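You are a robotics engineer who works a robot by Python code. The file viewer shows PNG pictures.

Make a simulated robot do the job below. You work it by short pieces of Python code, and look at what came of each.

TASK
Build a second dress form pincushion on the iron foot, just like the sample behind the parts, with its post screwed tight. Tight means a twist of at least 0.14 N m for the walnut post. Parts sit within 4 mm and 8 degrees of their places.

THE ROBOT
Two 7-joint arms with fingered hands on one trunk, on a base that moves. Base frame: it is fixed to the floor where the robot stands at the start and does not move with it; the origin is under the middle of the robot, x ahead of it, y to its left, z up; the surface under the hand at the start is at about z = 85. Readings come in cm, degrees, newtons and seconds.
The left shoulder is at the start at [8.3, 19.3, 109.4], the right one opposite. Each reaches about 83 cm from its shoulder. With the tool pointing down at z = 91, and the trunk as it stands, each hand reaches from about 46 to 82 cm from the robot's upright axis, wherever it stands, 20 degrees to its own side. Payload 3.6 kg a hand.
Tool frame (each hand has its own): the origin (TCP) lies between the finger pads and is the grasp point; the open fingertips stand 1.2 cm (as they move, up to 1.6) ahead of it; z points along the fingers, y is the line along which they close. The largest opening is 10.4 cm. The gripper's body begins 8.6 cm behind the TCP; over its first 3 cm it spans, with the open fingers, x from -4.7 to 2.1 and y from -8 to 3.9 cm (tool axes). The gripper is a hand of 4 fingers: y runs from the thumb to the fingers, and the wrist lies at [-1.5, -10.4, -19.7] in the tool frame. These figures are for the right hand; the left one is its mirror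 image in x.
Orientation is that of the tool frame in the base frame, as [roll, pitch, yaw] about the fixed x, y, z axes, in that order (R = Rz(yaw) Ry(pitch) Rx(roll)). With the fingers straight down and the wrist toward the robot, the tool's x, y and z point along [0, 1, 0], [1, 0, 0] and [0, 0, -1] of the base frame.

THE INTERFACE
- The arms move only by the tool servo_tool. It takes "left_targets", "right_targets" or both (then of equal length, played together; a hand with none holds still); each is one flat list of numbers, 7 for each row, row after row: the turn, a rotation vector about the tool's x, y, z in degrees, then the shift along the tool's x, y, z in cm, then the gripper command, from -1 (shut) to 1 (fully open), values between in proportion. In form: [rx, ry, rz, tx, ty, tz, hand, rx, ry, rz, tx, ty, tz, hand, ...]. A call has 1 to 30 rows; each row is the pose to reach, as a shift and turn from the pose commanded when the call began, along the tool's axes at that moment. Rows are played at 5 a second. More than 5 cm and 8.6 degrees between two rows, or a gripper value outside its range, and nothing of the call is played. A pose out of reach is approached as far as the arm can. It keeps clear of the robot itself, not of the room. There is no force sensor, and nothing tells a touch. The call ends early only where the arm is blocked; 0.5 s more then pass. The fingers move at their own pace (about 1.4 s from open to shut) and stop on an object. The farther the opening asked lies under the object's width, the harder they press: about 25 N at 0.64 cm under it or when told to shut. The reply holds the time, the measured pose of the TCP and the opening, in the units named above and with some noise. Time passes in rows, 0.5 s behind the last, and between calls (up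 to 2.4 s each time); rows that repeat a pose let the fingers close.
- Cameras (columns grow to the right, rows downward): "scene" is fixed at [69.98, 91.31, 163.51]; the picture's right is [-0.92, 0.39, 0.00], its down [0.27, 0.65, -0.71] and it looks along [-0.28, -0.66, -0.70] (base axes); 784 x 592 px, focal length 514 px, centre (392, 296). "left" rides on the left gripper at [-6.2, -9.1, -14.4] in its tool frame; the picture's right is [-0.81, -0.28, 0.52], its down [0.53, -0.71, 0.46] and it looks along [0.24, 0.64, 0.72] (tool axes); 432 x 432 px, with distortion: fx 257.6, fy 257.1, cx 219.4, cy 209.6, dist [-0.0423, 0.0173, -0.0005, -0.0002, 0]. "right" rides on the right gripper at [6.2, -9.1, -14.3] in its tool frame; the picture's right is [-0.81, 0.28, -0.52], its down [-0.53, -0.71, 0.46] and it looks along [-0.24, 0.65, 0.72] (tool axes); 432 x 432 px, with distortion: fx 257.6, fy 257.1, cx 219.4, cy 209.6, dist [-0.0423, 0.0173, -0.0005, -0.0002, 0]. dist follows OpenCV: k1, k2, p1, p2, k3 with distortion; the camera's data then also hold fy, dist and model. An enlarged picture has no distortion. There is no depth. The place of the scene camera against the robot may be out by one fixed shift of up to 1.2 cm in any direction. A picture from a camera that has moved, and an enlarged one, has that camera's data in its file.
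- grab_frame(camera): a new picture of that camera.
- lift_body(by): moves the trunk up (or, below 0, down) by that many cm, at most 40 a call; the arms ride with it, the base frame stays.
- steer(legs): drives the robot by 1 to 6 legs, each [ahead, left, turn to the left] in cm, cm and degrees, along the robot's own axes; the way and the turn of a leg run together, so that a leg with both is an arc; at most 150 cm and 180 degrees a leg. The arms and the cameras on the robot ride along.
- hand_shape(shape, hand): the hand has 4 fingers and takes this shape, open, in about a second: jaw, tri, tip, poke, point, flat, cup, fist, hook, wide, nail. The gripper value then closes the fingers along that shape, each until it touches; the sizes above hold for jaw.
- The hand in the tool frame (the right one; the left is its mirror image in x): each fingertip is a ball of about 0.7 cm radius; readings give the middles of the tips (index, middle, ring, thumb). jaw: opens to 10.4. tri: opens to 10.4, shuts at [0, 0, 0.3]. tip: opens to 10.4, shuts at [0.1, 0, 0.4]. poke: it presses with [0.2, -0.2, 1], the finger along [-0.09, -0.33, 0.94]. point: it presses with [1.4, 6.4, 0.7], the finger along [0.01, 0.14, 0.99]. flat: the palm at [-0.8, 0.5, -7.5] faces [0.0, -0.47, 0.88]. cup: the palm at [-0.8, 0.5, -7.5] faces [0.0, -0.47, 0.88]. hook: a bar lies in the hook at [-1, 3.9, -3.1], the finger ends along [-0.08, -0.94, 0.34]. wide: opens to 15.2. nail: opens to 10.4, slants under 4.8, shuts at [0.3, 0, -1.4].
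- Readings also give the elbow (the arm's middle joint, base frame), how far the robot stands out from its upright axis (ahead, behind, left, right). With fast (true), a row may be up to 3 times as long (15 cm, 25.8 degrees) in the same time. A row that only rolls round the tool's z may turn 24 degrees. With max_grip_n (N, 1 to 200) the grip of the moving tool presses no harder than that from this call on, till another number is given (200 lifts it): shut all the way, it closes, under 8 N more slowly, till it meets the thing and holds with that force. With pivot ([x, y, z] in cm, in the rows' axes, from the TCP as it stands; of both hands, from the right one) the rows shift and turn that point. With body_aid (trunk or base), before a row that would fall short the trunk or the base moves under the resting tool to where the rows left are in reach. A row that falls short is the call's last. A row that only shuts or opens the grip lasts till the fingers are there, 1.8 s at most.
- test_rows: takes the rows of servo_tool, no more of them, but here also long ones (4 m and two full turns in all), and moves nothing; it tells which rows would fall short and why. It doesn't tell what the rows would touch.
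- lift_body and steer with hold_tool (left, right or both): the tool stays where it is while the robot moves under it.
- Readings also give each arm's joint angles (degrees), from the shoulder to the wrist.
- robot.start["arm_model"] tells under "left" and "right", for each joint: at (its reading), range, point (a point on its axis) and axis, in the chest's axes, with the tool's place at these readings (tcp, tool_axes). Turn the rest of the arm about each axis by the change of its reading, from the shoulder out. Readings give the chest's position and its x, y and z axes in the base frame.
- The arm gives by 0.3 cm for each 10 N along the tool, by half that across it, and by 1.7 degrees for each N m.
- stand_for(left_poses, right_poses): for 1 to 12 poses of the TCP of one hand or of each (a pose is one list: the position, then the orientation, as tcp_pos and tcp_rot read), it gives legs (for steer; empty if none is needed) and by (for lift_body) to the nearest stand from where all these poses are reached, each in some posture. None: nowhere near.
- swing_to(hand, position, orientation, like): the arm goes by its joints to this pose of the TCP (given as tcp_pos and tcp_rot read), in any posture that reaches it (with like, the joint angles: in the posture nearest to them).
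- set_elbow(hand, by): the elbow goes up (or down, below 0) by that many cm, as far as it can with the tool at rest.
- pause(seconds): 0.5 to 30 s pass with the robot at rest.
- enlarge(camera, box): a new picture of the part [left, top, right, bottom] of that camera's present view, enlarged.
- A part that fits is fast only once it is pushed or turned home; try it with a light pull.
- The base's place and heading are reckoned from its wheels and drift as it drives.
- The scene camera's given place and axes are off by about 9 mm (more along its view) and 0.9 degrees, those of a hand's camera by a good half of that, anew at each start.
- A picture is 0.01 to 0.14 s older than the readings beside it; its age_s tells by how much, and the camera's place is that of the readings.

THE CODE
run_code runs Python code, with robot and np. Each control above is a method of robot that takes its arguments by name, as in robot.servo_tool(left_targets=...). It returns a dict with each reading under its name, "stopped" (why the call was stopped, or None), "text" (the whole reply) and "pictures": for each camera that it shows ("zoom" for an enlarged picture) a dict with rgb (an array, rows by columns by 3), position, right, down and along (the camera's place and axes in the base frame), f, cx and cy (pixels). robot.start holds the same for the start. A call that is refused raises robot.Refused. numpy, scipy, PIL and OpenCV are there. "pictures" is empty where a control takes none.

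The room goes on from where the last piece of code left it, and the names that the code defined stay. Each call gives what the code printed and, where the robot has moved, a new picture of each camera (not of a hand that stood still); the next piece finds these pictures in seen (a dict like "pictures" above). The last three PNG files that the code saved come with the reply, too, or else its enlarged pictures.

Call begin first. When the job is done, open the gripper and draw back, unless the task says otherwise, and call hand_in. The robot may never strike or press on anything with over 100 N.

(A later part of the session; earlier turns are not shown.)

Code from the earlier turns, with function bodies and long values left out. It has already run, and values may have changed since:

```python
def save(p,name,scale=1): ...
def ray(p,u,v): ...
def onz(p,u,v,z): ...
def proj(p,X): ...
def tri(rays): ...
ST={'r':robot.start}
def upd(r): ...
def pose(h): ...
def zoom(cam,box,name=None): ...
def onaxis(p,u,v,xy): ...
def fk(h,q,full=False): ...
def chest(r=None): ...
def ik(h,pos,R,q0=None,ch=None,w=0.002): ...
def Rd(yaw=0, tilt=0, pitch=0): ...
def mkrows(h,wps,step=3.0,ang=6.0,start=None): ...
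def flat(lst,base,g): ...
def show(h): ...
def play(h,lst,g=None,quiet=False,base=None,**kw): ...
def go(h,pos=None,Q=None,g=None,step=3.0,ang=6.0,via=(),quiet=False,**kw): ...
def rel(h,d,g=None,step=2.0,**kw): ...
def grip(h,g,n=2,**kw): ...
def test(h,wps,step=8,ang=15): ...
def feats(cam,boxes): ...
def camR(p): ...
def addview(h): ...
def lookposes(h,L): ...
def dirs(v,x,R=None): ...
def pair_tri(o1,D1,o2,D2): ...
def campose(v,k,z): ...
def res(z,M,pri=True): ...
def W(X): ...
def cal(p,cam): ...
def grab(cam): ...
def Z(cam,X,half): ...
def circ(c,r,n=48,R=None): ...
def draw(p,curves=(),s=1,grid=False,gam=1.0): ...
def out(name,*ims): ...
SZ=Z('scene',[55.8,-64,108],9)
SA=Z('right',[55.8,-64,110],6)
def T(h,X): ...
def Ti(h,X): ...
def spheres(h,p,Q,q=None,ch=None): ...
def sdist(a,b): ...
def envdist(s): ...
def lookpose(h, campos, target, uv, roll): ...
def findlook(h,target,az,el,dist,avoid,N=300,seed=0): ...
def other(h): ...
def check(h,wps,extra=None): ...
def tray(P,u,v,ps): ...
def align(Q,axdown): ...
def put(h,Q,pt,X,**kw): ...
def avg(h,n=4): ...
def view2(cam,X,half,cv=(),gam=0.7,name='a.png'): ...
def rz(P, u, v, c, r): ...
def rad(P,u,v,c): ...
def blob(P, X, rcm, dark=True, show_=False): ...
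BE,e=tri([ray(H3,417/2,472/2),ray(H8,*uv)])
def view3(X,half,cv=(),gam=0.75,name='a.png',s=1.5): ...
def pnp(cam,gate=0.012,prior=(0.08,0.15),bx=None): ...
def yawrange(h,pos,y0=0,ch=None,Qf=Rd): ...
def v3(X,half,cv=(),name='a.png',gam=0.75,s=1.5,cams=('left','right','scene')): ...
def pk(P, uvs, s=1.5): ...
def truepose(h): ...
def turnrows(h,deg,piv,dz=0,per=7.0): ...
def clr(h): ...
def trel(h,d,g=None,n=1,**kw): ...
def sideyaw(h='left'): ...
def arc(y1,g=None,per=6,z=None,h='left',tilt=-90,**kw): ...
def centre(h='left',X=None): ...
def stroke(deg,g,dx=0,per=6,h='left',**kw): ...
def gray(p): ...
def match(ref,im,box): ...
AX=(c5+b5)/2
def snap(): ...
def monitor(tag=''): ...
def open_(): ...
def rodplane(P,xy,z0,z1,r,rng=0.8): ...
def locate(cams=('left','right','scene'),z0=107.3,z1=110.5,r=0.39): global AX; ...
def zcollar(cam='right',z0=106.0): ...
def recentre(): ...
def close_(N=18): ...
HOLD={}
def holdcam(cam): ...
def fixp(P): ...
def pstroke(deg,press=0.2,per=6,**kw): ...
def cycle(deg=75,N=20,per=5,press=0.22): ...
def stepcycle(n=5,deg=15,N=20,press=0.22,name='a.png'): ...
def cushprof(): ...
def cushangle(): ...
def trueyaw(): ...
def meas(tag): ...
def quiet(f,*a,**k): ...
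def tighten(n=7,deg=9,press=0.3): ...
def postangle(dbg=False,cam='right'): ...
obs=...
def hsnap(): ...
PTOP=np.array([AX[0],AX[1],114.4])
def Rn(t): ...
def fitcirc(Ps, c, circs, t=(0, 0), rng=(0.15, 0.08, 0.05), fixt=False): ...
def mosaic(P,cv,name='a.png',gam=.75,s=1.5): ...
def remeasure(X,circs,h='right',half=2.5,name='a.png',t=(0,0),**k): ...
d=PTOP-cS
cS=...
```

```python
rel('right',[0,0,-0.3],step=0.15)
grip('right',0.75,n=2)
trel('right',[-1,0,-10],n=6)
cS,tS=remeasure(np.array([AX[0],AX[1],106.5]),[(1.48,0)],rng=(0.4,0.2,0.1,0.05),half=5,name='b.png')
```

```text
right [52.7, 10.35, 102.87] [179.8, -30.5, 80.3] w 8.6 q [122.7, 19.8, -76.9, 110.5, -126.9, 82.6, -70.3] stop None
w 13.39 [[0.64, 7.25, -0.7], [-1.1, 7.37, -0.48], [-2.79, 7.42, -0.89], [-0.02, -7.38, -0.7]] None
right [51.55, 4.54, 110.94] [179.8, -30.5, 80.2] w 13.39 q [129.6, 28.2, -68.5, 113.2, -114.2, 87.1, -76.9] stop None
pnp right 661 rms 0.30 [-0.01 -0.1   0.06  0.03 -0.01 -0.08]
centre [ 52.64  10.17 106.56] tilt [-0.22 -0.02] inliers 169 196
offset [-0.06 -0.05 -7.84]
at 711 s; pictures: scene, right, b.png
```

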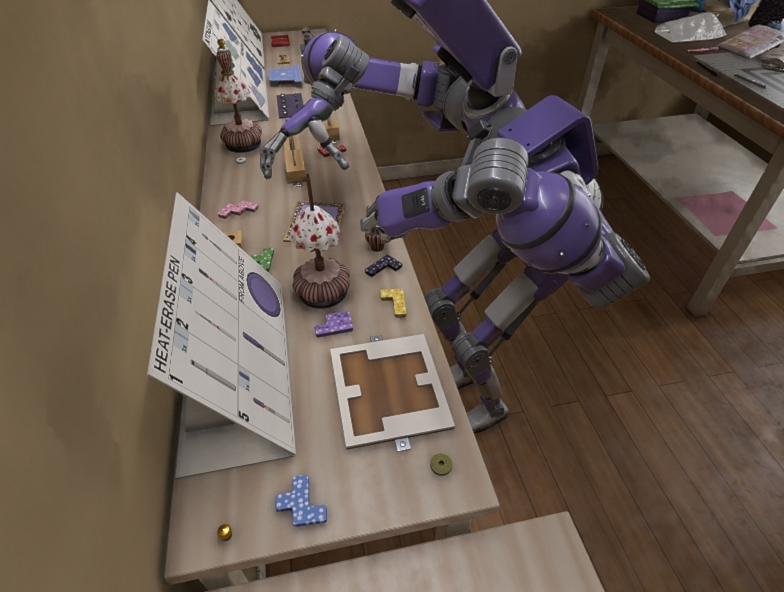

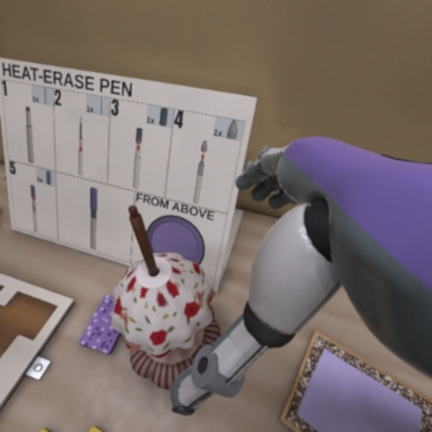

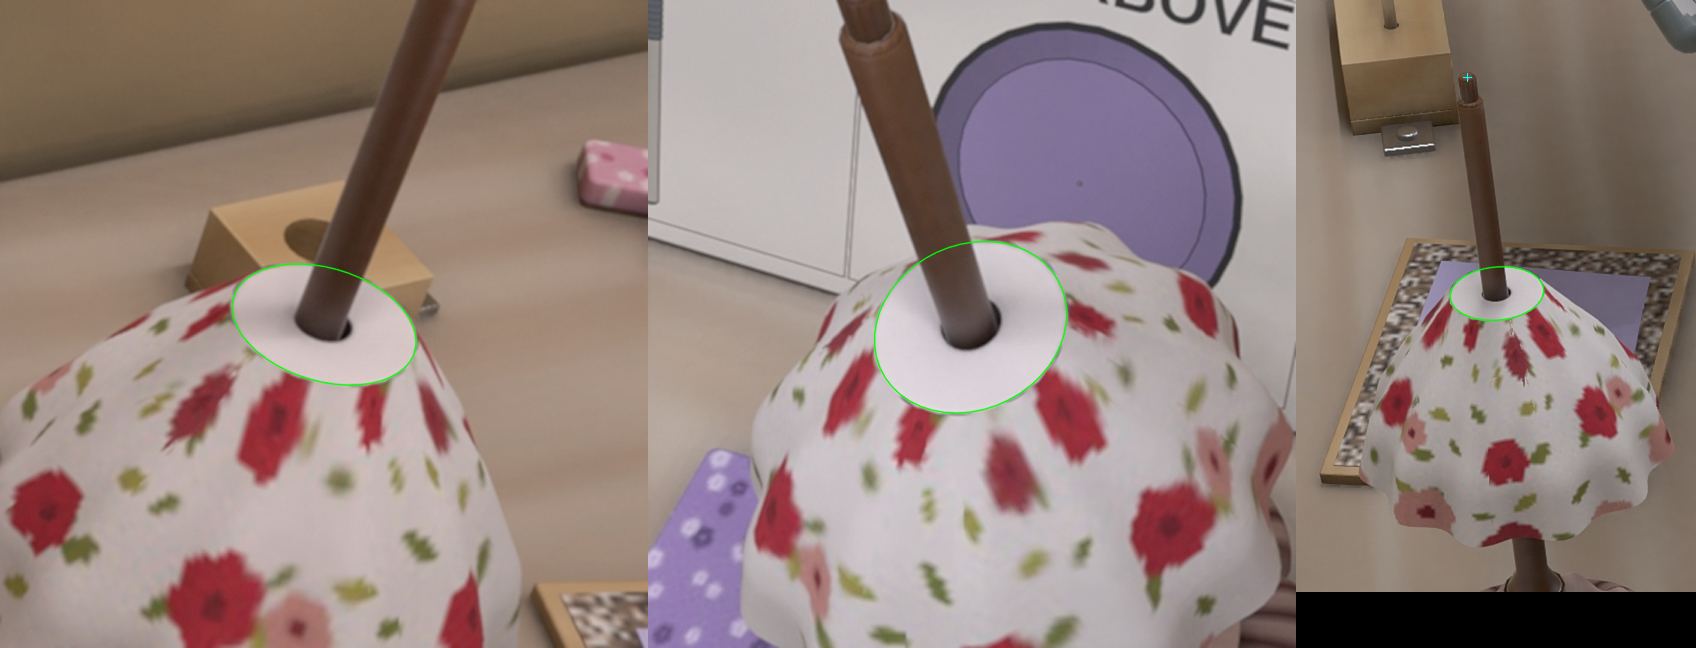

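```python
SM=np.array([55.92,-63.0,109.])
ASM=np.array([[AX[0],AX[1],zz,r_] for zz,r_ in [(88,7),(95,2),(102,5.5),(106,3),(110,2.5),(114,2)]])
SMS=ASM+[SM[0]-AX[0],SM[1]-AX[1],0,0]
av=np.vstack([ASM,SMS,obs,spheres('left',*pose('left'),ST['r']['left_joint angles'])])
LK=findlook('right',SM,(110,170),(-3,8),(28,36),av,N=700,seed=3)
```

```text
7.7 [ 37.46 -68.14 109.92] [136.91  14.21  56.03] [ 114.94  123.93  -76.42  110.07 -139.85   28.06 -137.52] [160.7    6.98  29.52 100.79 120.96]
6.4 [ 38.69 -66.4  109.62] [140.36  24.29  67.6 ] [  91.05  127.72  -67.25  108.42 -141.27   11.87 -135.01] [161.03   5.39  30.44 157.2  139.69]
6.4 [ 38.31 -67.14 108.4 ] [140.96  16.75  55.3 ] [ 116.18  121.18  -76.66  111.99 -140.24   36.23 -139.28] [157.22   5.69  28.43 128.46 107.83]
6.4 [ 37.1  -66.33 111.  ] [131.13   5.19  59.04] [ 117.47  127.79  -79.71  112.12 -144.75   18.71 -125.58] [160.17   7.54  31.55  96.16 171.33]
5.5 [ 41.48 -63.61 108.63] [123.47 -30.71  70.91] [ 136.27  123.93  -98.55  105.29 -142.27    3.53 -104.01] [161.22   6.27  30.11 142.74 236.08]
at 711 s; pictures: none, as the robot has not moved
```

```python
upd(robot.hand_shape(shape='jaw',hand='right'));grip('right',-0.3,n=1)
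wp=[([48,-12,116],None),([38,-45,115],LK[0][2]),(LK[0][1],LK[0][2])]
allobs=np.vstack([ASM,SMS,obs])
check('right',wp,allobs);_=test('right',wp)
```

```text
w 3.7 [[0.57, 2.45, 0.34], [-1.09, 2.54, 0.36], [-2.78, 2.62, -0.02], [-0.02, -2.6, 0.32]] None
env 15.4 other 25.3 extra 5.6 ikerr 2.21 margin 1 [ 108.  125.  -74.  110. -144.   25. -130.]
11 right hand would fall short: row 7, 8, 9 (row 7: joint 4 at its end (1 is at the shoulder); short by 2.1 cm and 4.0 degrees; another posture of the arm reaches the last pose; with body_aid the robot looks for a place from which the rows are in reach)
right fingertips at the last pose, as now bent (base frame): [[39.8, -68.3, 111.2], [38.9, -69.7, 111.7], [37.9, -70.8, 112.4], [35.9, -67.4, 108.1]]
at 714 s; pictures: scene, right
```

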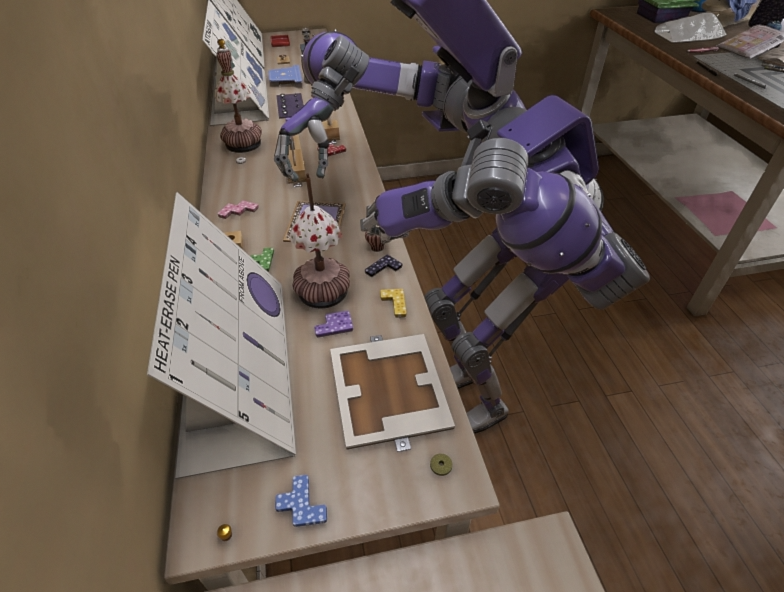

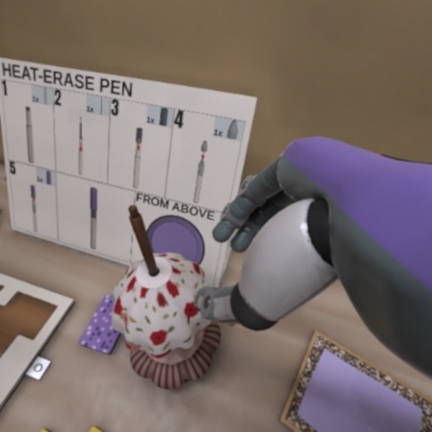

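```python
wp=[([48,-12,116],None),([44,-45,116],Rd(-30,15)),([38,-62,114],Rd(-35,0)),(LK[0][1],LK[0][2])]
check('right',wp,allobs);r=test('right',wp)
if 'every row is in reach' in r['text']:
    go('right',*wp[-1],via=wp[:-1]);upd(robot.pause(seconds=0.5))
    SB=Z('right',SM+[0,0,2],5.5);SC=Z('right',SM+[0,0,-15],7)
    out('a.png',draw(SB,s=2,gam=.7),draw(SC,s=2,gam=.7))
```

```text
env 15.4 other 25.3 extra 7.1 ikerr 0.00 margin 9 [ 139.  122.  -86.  110. -133.   38. -156.]
15 every row is in reach
right fingertips at the last pose, as now bent (base frame): [[39.8, -68.3, 111.2], [38.9, -69.7, 111.7], [37.9, -70.8, 112.4], [35.9, -67.4, 108.1]]
right [37.5, -68.02, 109.93] [137.0, 14.2, 56.2] w 3.77 q [135.5, 122.1, -84.2, 110.2, -132.5, 36.7, -154.8] stop None
at 722 s; pictures: scene, right, a.png
```

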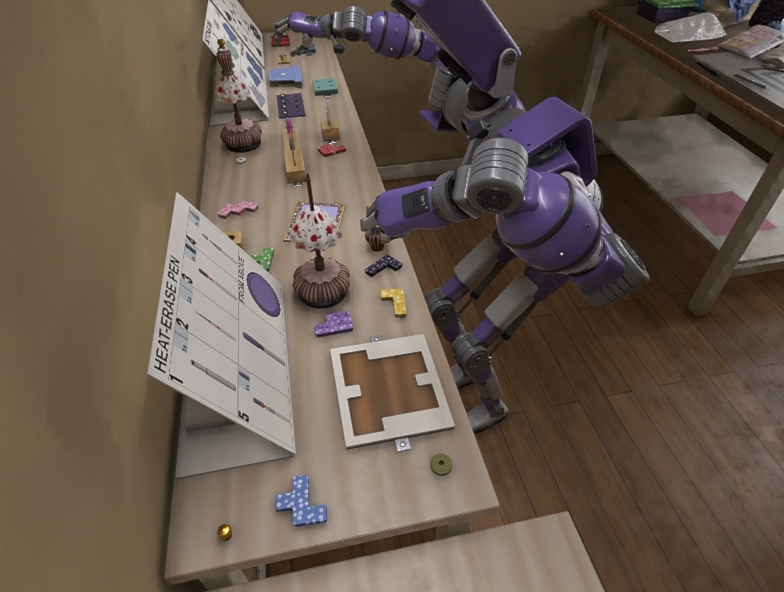

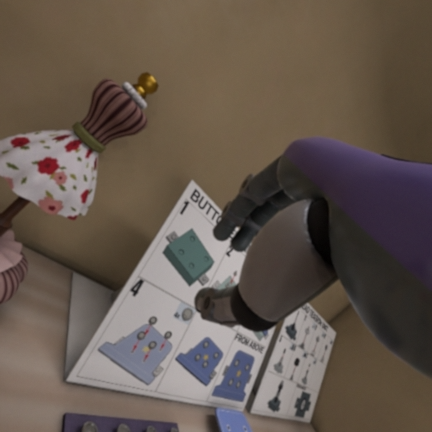

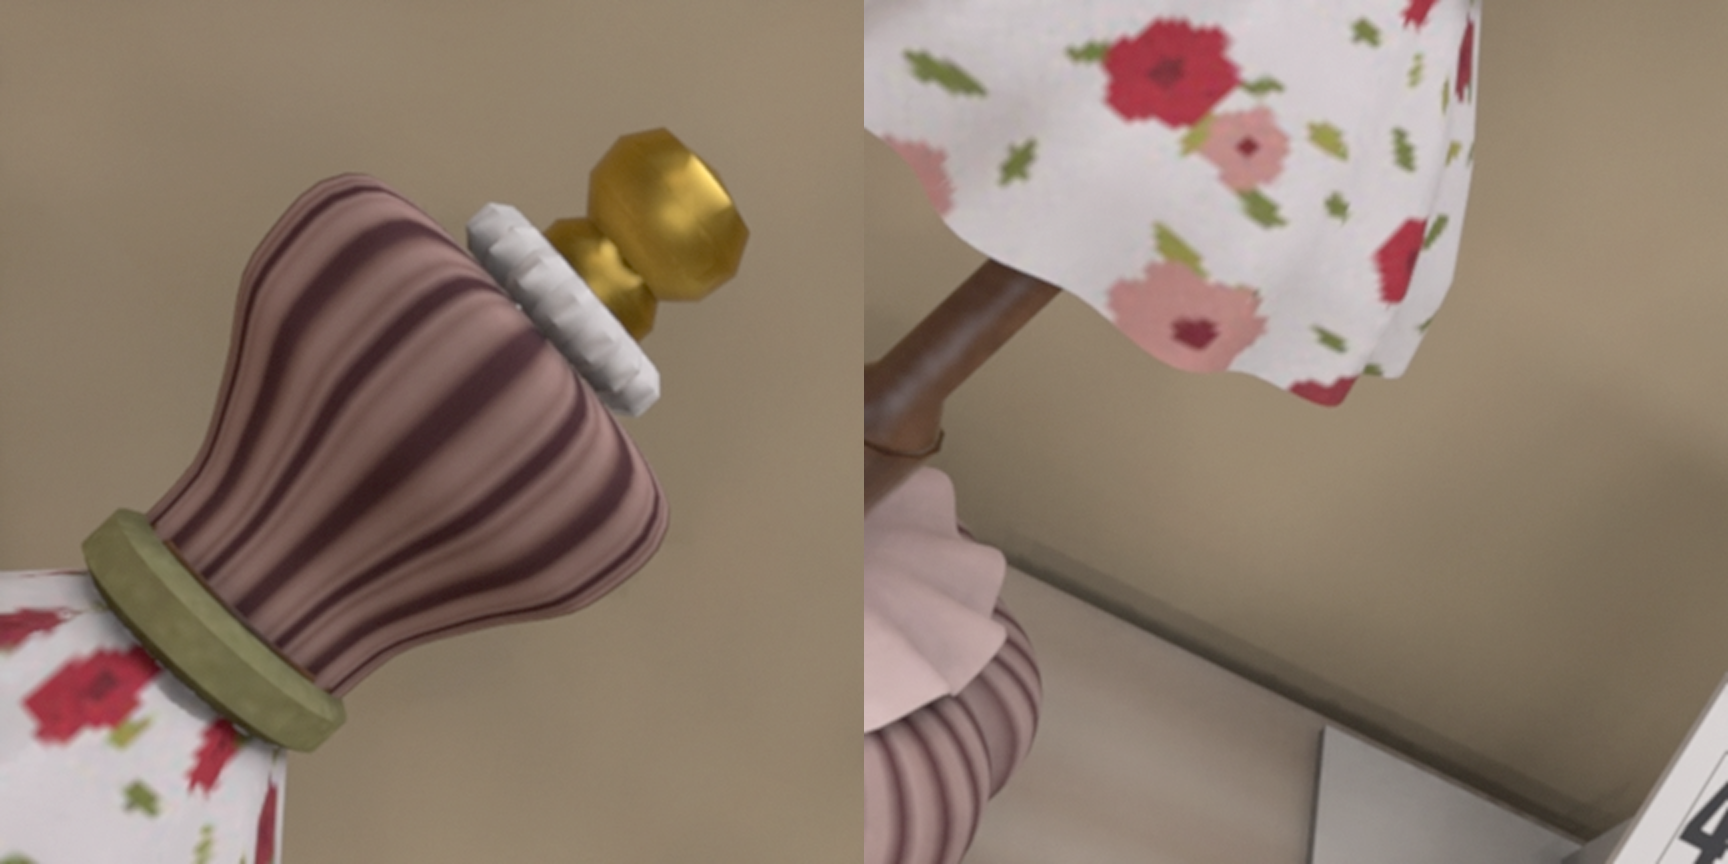

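```python
SK2,e=tri([ray(SB,708/2,181/2),ray(SZ,1219-864,126)]);print('knob top',SK2,e)
SMc=np.array([55.95,-63.0,0])
for n,a,b in [('belt bottom',(84,562),(306,752)),('belt rim top',(120,508),(346,712)),('bodice base',(148,516),(332,692)),('bodice widest',(300,196),(662,548)),('collar mid',(477,213),(650,405)),('collar top',(512,205),(659,375)),('knob widest',(620,137),(735,280)),('knob top rim',(664,128),(749,234))]:
    print(n,rad(SB,a[0]/2,a[1]/2,SMc),rad(SB,b[0]/2,b[1]/2,SMc))
print('az',np.degrees(np.arctan2(*(SB['position']-SMc)[[1,0]])),np.degrees(np.arctan2(*(SA['position']-SMc)[[1,0]])),np.degrees(np.arctan2(*(SZ['position']-SMc)[[1,0]])))
print('SA',rad(SA,207/2,400/2,SMc),rad(SA,590/2,315/2,SMc),'SZ',rad(SZ,1193-864,220,SMc),rad(SZ,1282-864,215,SMc))
go('right',[38,-62,114],Rd(-35,0));go('right',[50,-16,112],Rd(10,20),via=[([44,-45,116],Rd(-30,15))])
```

```text
knob top [ 55.89 -62.96 115.86] [0.004676202578521624, 0.004676202578513826]
belt bottom (1.636, 106.64) (1.711, 106.76)
belt rim top (1.797, 107.46) (1.683, 107.53)
bodice base (1.528, 107.63) (1.389, 107.6)
bodice widest (2.892, 111.84) (2.844, 112.2)
collar mid (1.501, 113.33) (1.451, 113.37)
collar top (1.306, 113.74) (1.259, 113.73)
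knob widest (1.047, 115.35) (1.043, 115.32)
knob top rim (0.789, 115.86) (0.757, 115.85)
az 160.43058414110104 115.30708957903073 84.78665906911353
SA (2.509, 110.89) (2.294, 113.3) SZ (1.975, 111.99) (1.982, 111.8)
right [38.22, -61.96, 114.16] [179.6, -0.1, 54.6] w 3.77 q [128.9, 91.7, -51.4, 84.0, -111.4, 100.3, -162.6] stop None
right [49.95, -15.78, 111.79] [-179.5, -19.9, 100.0] w 3.77 q [118.6, 56.2, -49.0, 111.8, -91.6, 87.9, -128.6] stop None
at 728 s; pictures: scene, right
```

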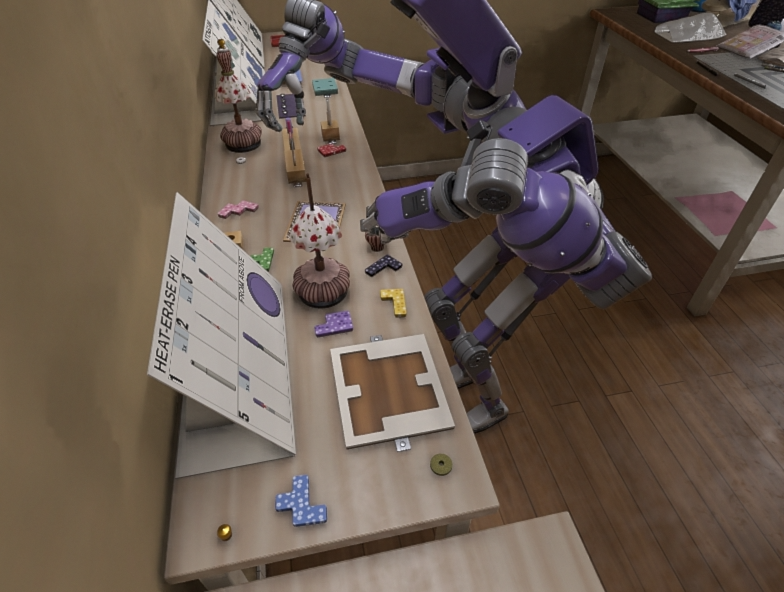

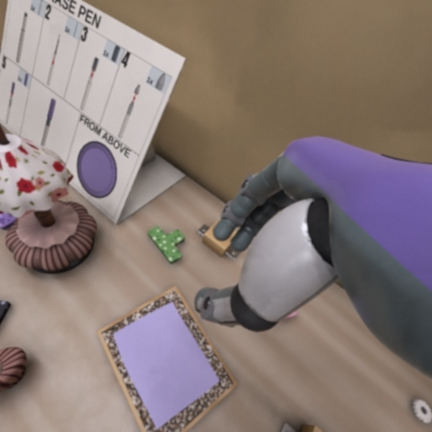

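```python
HOLD.clear()
Qe=Rd(10)
wp=[([46,45,110],Rd(5,-10)),([BE[0]-1,BE[1],96],Qe)]
check('left',wp,ASM);_=test('left',wp+[([BE[0],BE[1],86.2],Qe)])
go('left',*wp[1],via=wp[:1]);grip('left',0.05,n=1)
go('left',[BE[0],BE[1],88.5],Qe,step=1.5);upd(robot.pause(seconds=0.5))
H9=Z('left',BE,3.5);uv,sz=blob(H9,BE,0.8);print(uv,sz,onz(H9,*uv,85.95),BE)
cv=[circ([BE[0],BE[1],85.75],1.77),BE]+[T('left',t) for t in ST['r']['left_fingertips']]
G1,G2=view2('left',BE,4.5,cv)
```

```text
env 8.3 other 45.3 extra 19.1 ikerr 0.00 margin 25 [ 82.  98. -49.  89.  93. -55.   3.]
8 every row is in reach
left fingertips at the last pose, as now bent (base frame): [[50.1, 57.0, 85.7], [49.8, 58.6, 85.7], [46.1, 59.7, 91.7], [44.3, 56.8, 85.8]]
left [46.3, 57.2, 95.87] [-179.8, 0.0, 99.9] w 4.2 q [77.8, 98.3, -45.3, 88.6, 93.8, -54.5, 3.3] stop None
w 5.21 [[-0.72, 3.35, 0.36], [0.74, 3.56, 0.4], [2.51, -0.73, -5.56], [-0.02, -3.43, 0.26]] None
left [47.28, 57.4, 88.5] [-179.8, 0.0, 99.9] w 5.19 q [72.8, 95.0, -51.7, 86.5, 92.3, -43.0, 3.5] stop None
[222.84 204.02] [0.79 0.97] [47.36 57.17 85.95] [47.25 57.35 85.92]
at 733 s; pictures: scene, left, a.png
```

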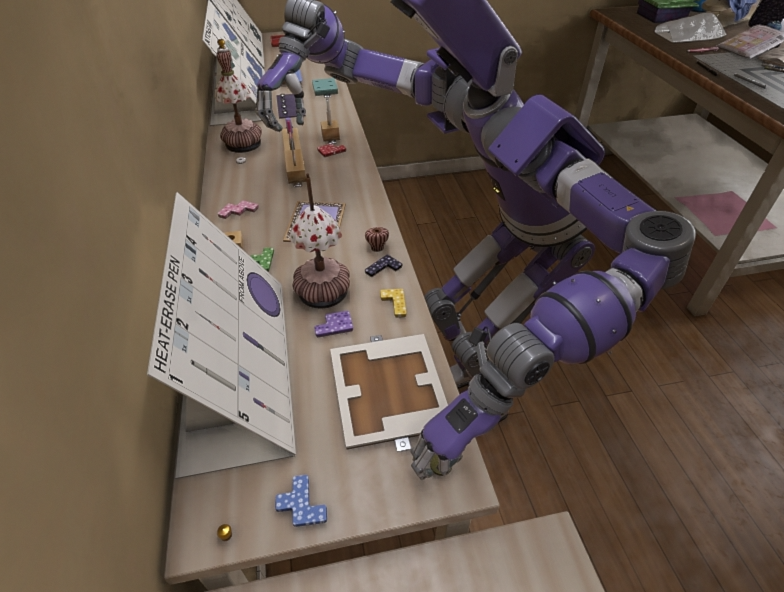

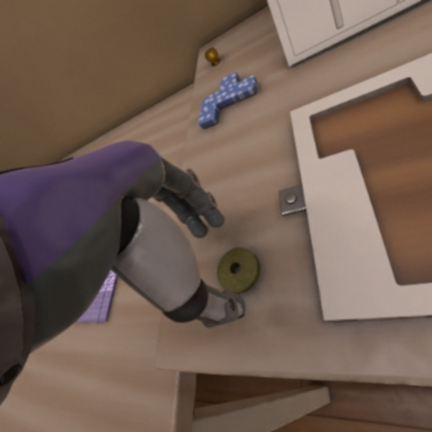

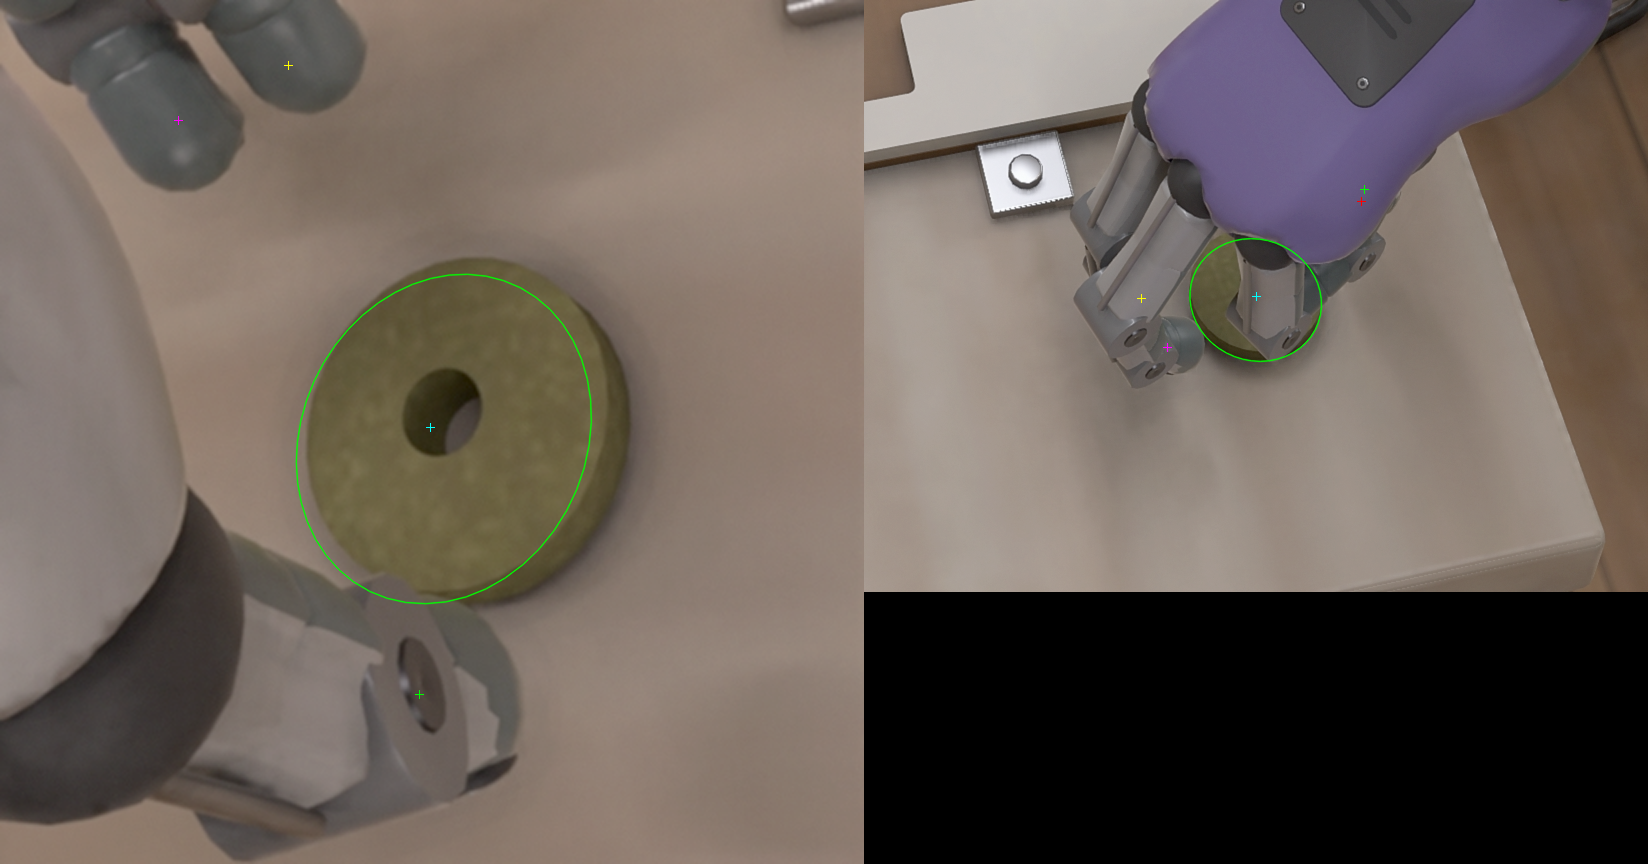

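```python
rel('left',[0.0,-0.2,-1.5],step=0.8);rel('left',[0,0,-0.78],step=0.3);print(ST['r']['left_fingertips'])
grip('left',-0.7,n=4,max_grip_n=6);show('left')
BOXH=[180,205,280,305]
def hsnap(h='left'): return cal(zoom(h,BOXH),h)
h0=hsnap()
rel('left',[0,0,2.4],step=0.6);upd(robot.pause(seconds=1));print(ST['r']['left_fingertips'])
h1=hsnap();out('a.png',draw(h0,gam=.7),draw(h1,gam=.7))
```

```text
left [47.17, 57.19, 87.04] [-179.8, 0.0, 99.9] w 5.19 q [71.6, 94.5, -52.8, 86.8, 91.5, -40.7, 4.5] stop None
left [47.24, 57.21, 86.17] [-179.9, 0.0, 99.9] w 5.19 q [71.0, 94.1, -53.4, 86.5, 91.4, -39.4, 4.5] stop None
[[-0.72, 3.35, 0.36], [0.91, 3.41, 0.38], [2.51, -0.73, -5.56], [-0.02, -3.43, 0.26]]
w 3.08 [[-0.87, 2.12, 0.37], [0.81, 2.24, 0.44], [2.46, -0.68, -6.18], [-0.02, -2.33, 0.35]] None
left [47.23, 57.23, 86.14] [-179.9, 0.0, 99.9] w 3.08 q [71.0, 94.1, -53.4, 86.4, 91.4, -39.4, 4.4] stop None
left [47.21, 57.34, 88.67] [-179.9, 0.0, 99.9] w 3.03 q [72.3, 95.3, -51.0, 87.0, 92.1, -43.1, 4.0] stop None
[[-0.87, 2.12, 0.37], [0.81, 2.24, 0.44], [2.54, -0.64, -6.26], [-0.02, -2.33, 0.35]]
at 739 s; pictures: scene, left, a.png
```

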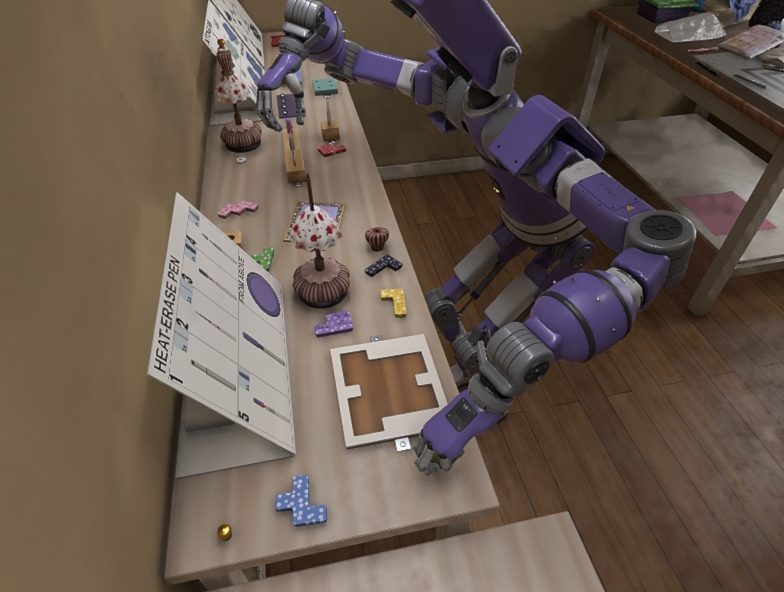

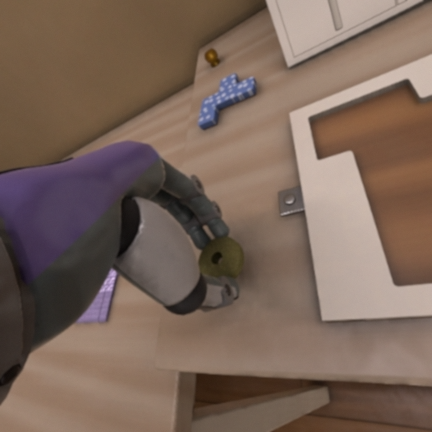

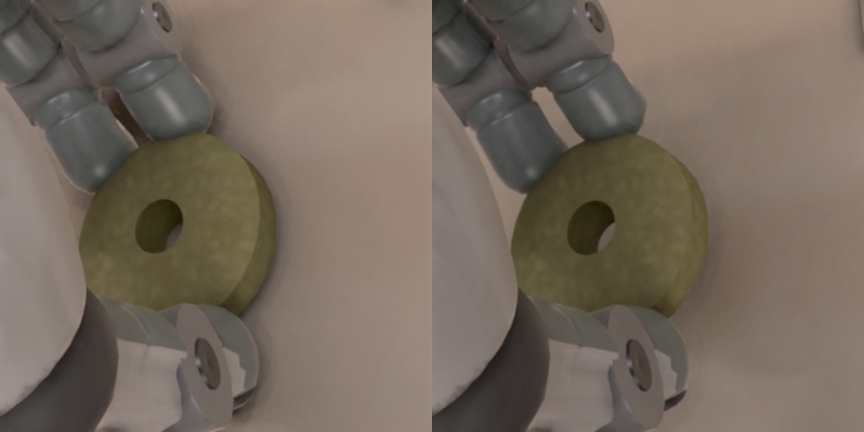

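```python
OBT=(np.array([49,-11,114.]),Rd(30,32))
check('right',[OBT],ASM);go('right',*OBT);upd(robot.pause(seconds=0.5));holdcam('right')
hin=np.array([0,0,0.2]);Qi=Rd(-25)
tp=PTOP+[0,0,3.0]-Qi.apply(hin)
wp=[(pose('left')[0]+[0,0,12],None),([50,32,119],Rd(-10)),(tp+[0,0,1.5],Qi),(tp,Qi)]
check('left',wp);_=test('left',wp+[(tp-[0,0,10],Qi)])
go('left',*wp[-1],via=wp[:-1],step=2.5,ang=5);upd(robot.pause(seconds=0.5));pnp('left');locate(('left','right','scene'),108,112)
PTOP=np.array([AX[0],AX[1],114.4])
X=T('left',hin);Pa=v3(X-[0,0,0.8],3,[X,PTOP])
```

```text
env 17.3 other 55.9 extra 14.6 ikerr 0.00 margin 28 [ 115.   49.  -44.  101.  -76.   84. -144.]
right [49.0, -11.05, 114.14] [179.9, -31.8, 120.2] w 3.77 q [114.8, 49.4, -44.1, 101.3, -76.2, 84.2, -144.6] stop None
pnp right 623 rms 0.30 [-0.02  0.02 -0.02 -0.    0.    0.06]
env 4.9 other 13.5 extra 99.0 ikerr 0.00 margin 1 [ 125.   30.  -42.   97.   74. -109.   32.]
12 every row is in reach
left fingertips at the last pose, as now bent (base frame): [[54.3, 8.4, 107.1], [55.0, 10.0, 107.1], [53.2, 12.7, 113.7], [50.6, 11.1, 107.2]]
left [52.74, 10.01, 117.69] [179.9, -0.4, 65.1] w 2.97 q [123.1, 27.5, -38.5, 96.8, 70.3, -112.5, 30.9] stop None
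pnp left 374 rms 0.25 [ 0.01  0.16 -0.04 -0.02 -0.01  0.03]
axis [52.67 10.24] res [ 0.   -0.02 -0.02]
at 747 s; pictures: scene, right, left, a.png
```

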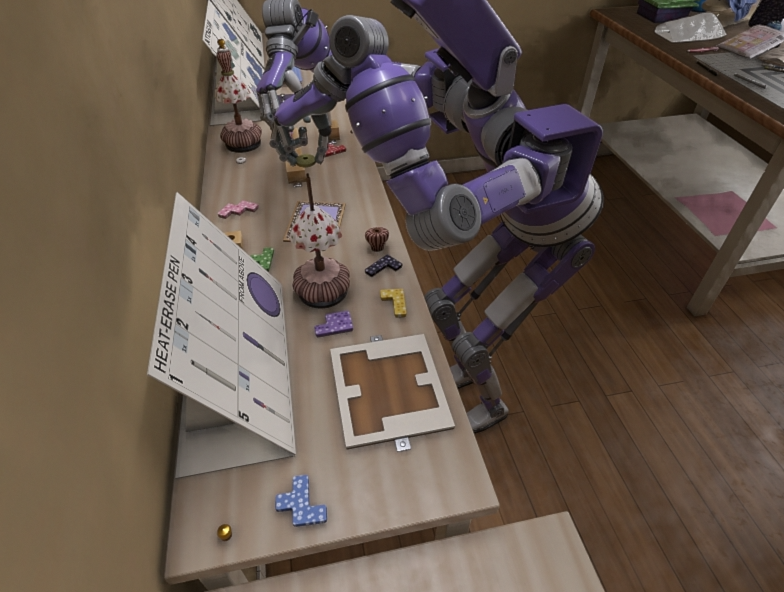

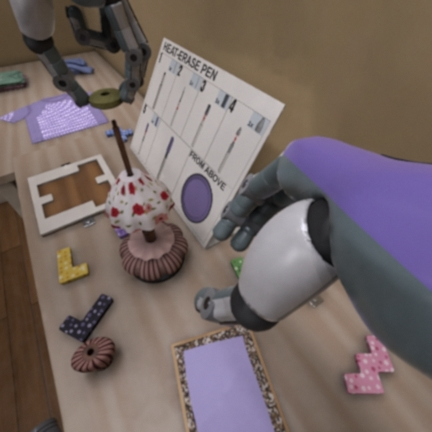

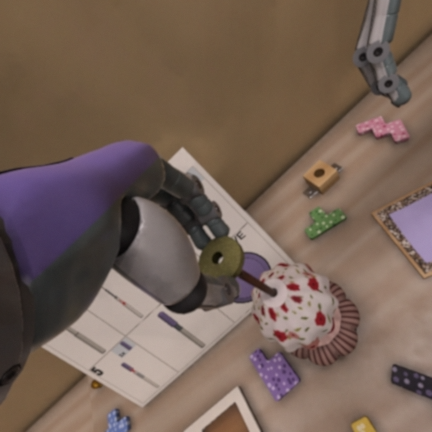

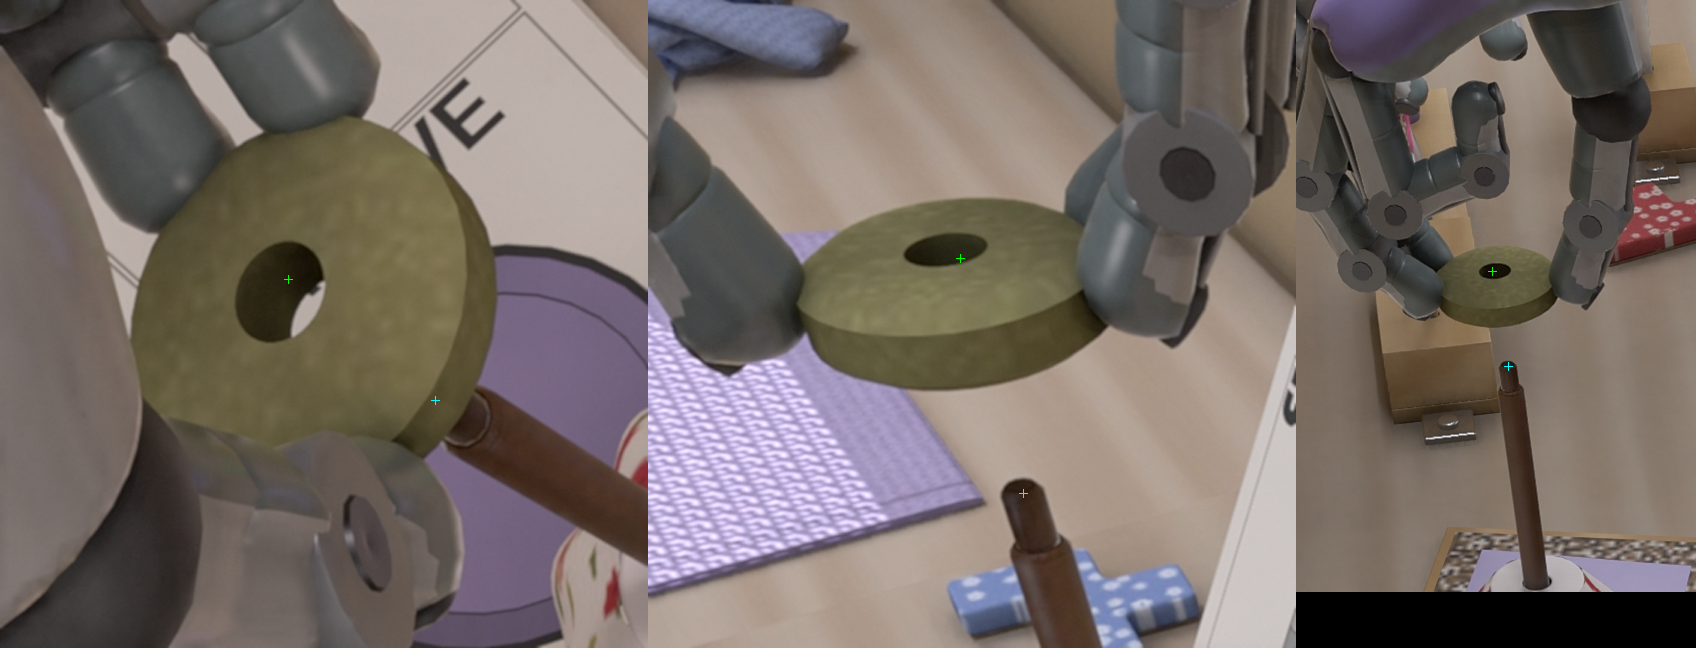

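```python
import inspect
c=pk(Pa,[(280,292),(945,249),(1494,271)])
print(c, PTOP, AX)
print(pose('left'))
```

```text
[ 52.67  10.14 117.54] [0.01 0.04 0.04]
[ 52.67  10.14 117.54] [ 52.67  10.24 114.4 ] [52.67 10.24 99.27]
(array([ 52.73,  10.01, 117.66]), Rotation.from_matrix(array([[ 0.42,  0.91,  0.  ],
                            [ 0.91, -0.42,  0.  ],
                            [ 0.01,  0.  , -1.  ]])))
at 747 s; pictures: none, as the robot has not moved
```

```python
rel('left',[0,0.1,-1.9],step=0.7)
c,t=remeasure(c+[0,0.1,-1.9],[(0.47,0)],h='left',half=2.8)
```

```text
left [52.63, 10.13, 115.71] [179.8, -0.3, 65.0] w 2.97 q [119.9, 28.9, -38.4, 100.2, 69.7, -111.4, 31.7] stop None
pnp left 344 rms 0.25 [ 0.05  0.13 -0.03 -0.04 -0.04 -0.02]
centre [ 52.58  10.26 115.57] tilt [-0.03  0.18] inliers 192 214
offset [-0.09  0.02  1.17]
at 749 s; pictures: scene, left, a.png
```

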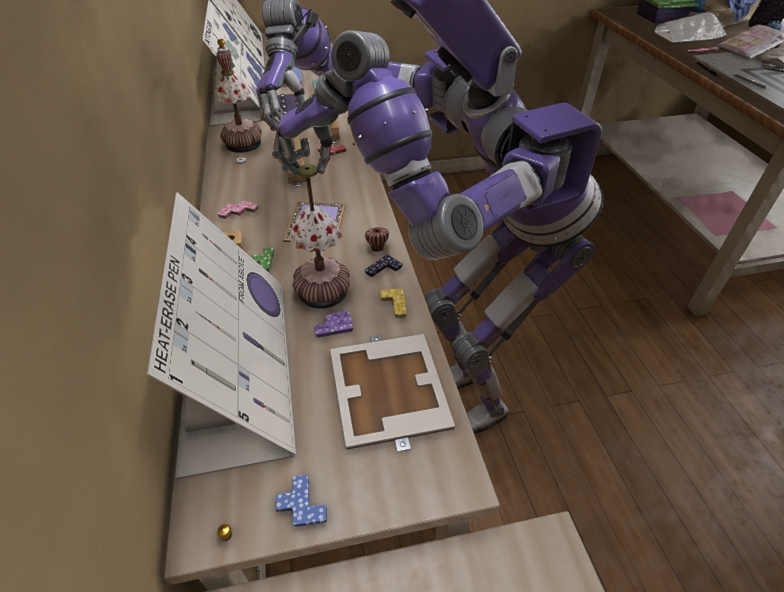

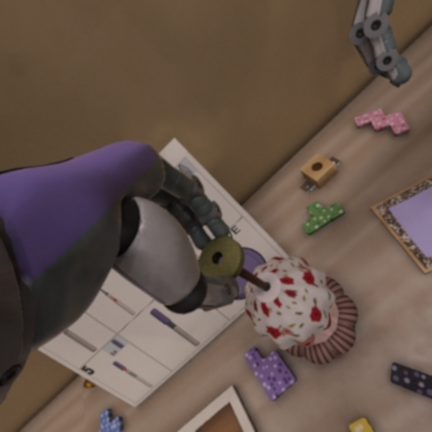

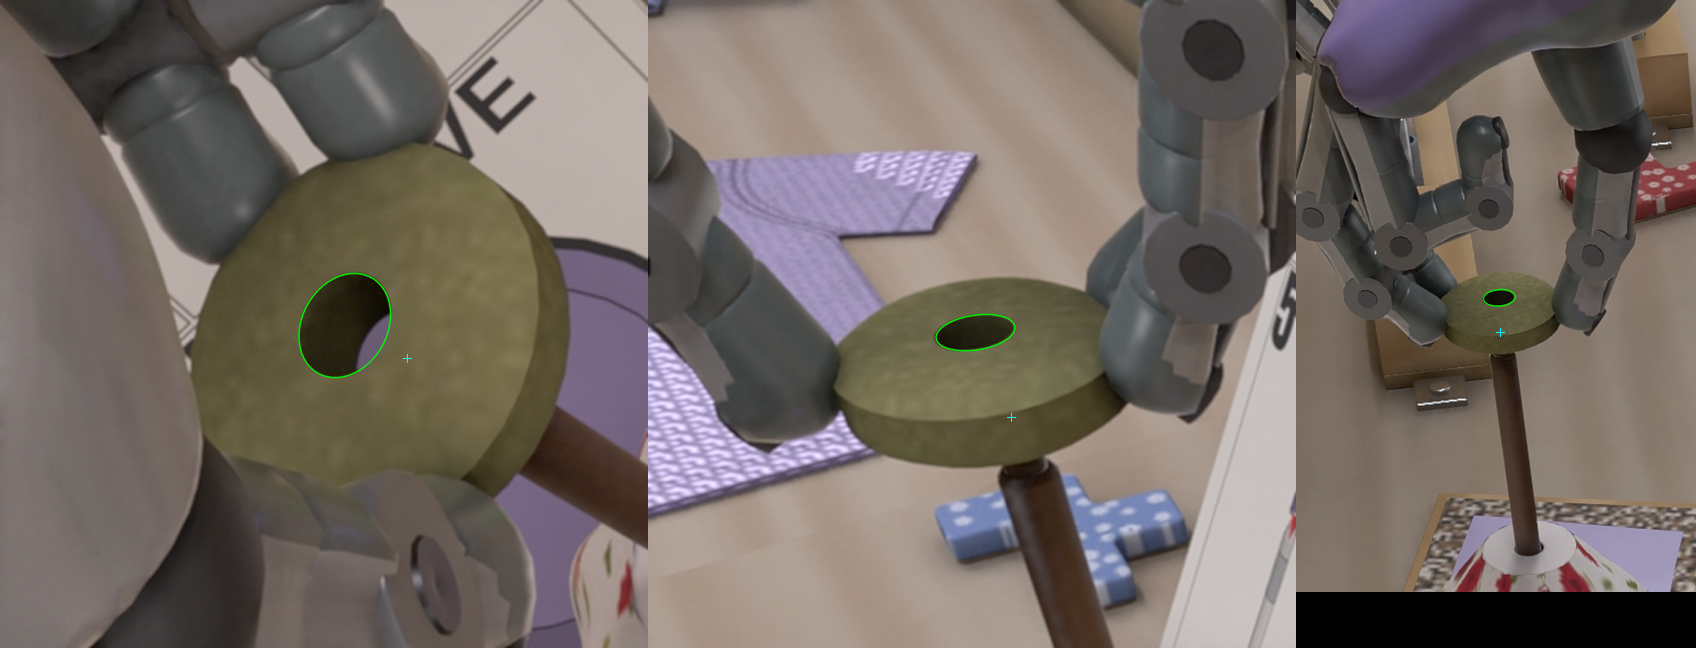

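```python
trel('left',pose('left')[1].inv().apply([0.09,-0.02,-0.5]),n=2)
trel('left',[0,0,1.3],n=5)
c,t=remeasure(c+[0.09,0,-1.8],[(0.47,0)],h='left',half=2.8)
```

```text
left [52.74, 10.15, 115.16] [179.8, -0.3, 65.0] w 2.97 q [119.2, 29.0, -38.6, 100.7, 69.4, -110.9, 31.7] stop None
left [52.79, 10.16, 113.87] [179.8, -0.4, 65.1] w 2.95 q [121.6, 34.3, -46.8, 102.4, 74.0, -103.5, 34.1] stop None
pnp left 336 rms 0.25 [-0.12  0.09  0.07  0.01 -0.01 -0.09]
centre [ 52.76  10.21 113.8 ] tilt [0.61 0.46] inliers 150 174
offset [ 0.09 -0.03 -0.6 ]
at 751 s; pictures: scene, left, a.png
```

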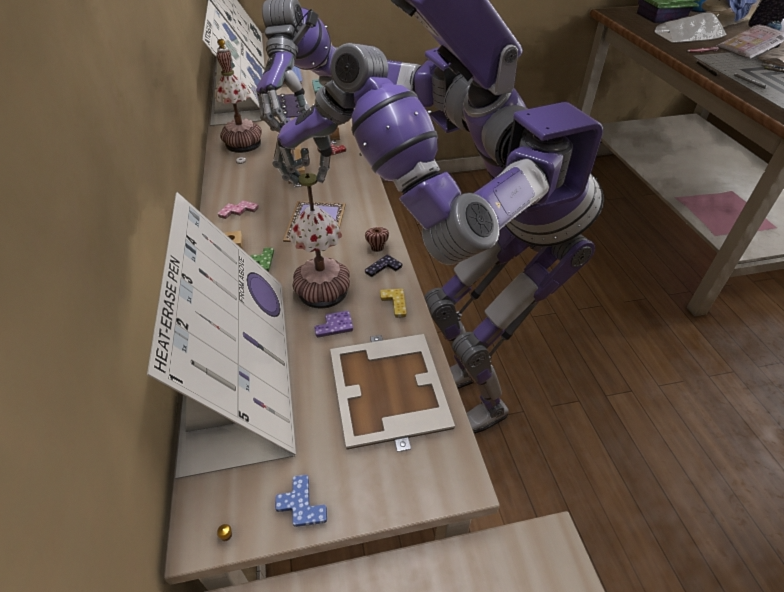

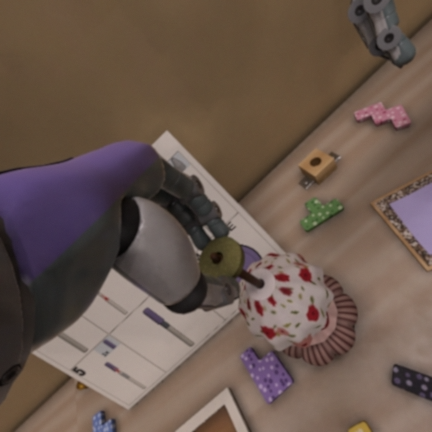

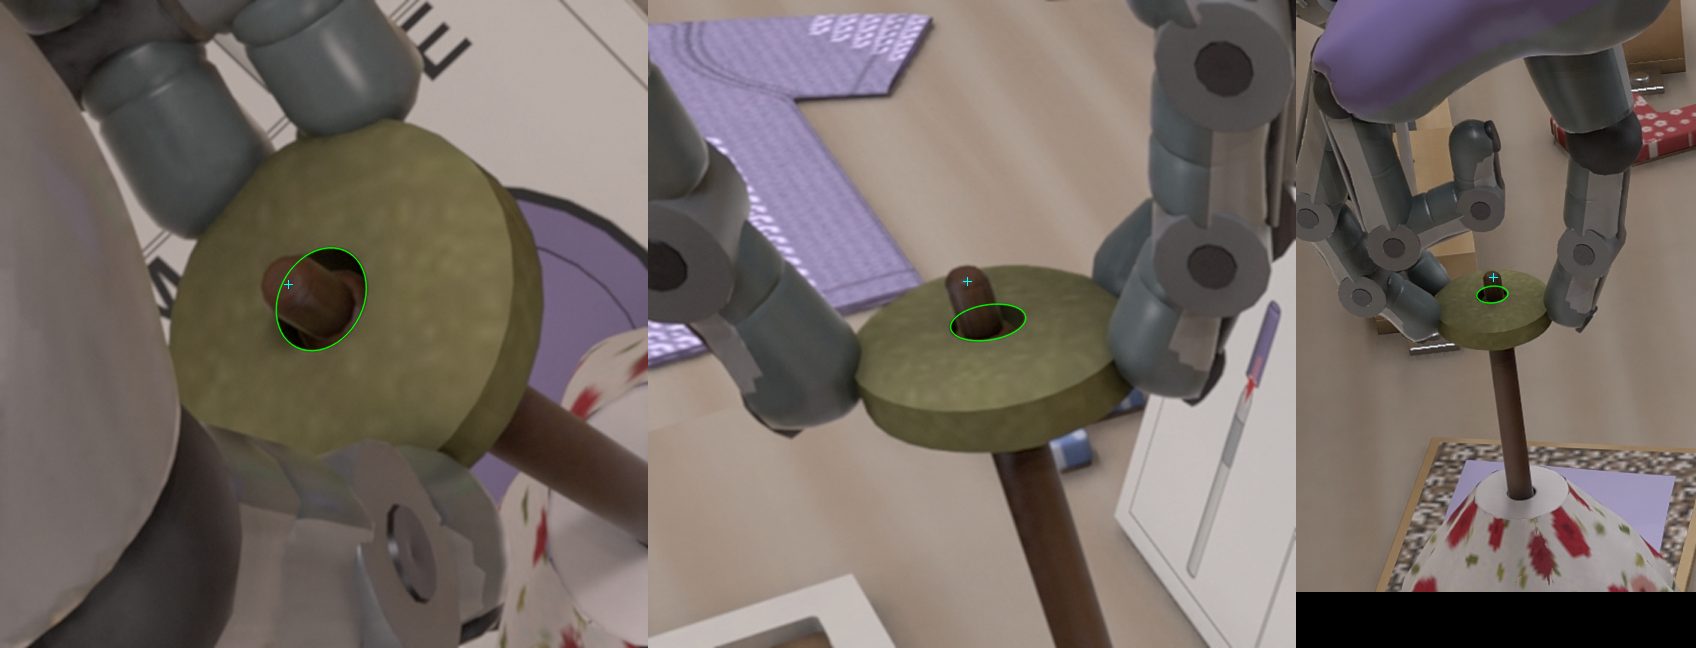

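```python
Q=pose('left')[1]
trel('left',Q.inv().apply([-0.07,0.02,-1.0]),n=2)
trel('left',Q.inv().apply([0,0,-4.0]),n=8)
c,t=remeasure(c+[-0.07,0,-5.0],[(0.47,0)],h='left',half=6.5,name='a.png')
```

```text
left [52.65, 10.21, 112.8] [179.8, -0.3, 65.0] w 2.95 q [122.3, 36.4, -50.0, 103.9, 75.4, -100.5, 35.1] stop None
left [52.65, 10.23, 108.87] [179.8, -0.3, 65.0] w 2.88 q [117.4, 39.2, -51.8, 108.8, 73.0, -96.5, 36.7] stop None
pnp left 306 rms 0.28 [-0.04 -0.01 -0.03  0.   -0.07 -0.08]
centre [ 52.75  10.24 108.71] tilt [-0.89 -1.61] inliers 123 154
offset [ 0.07 -0.   -5.69]
at 755 s; pictures: scene, left, a.png
```

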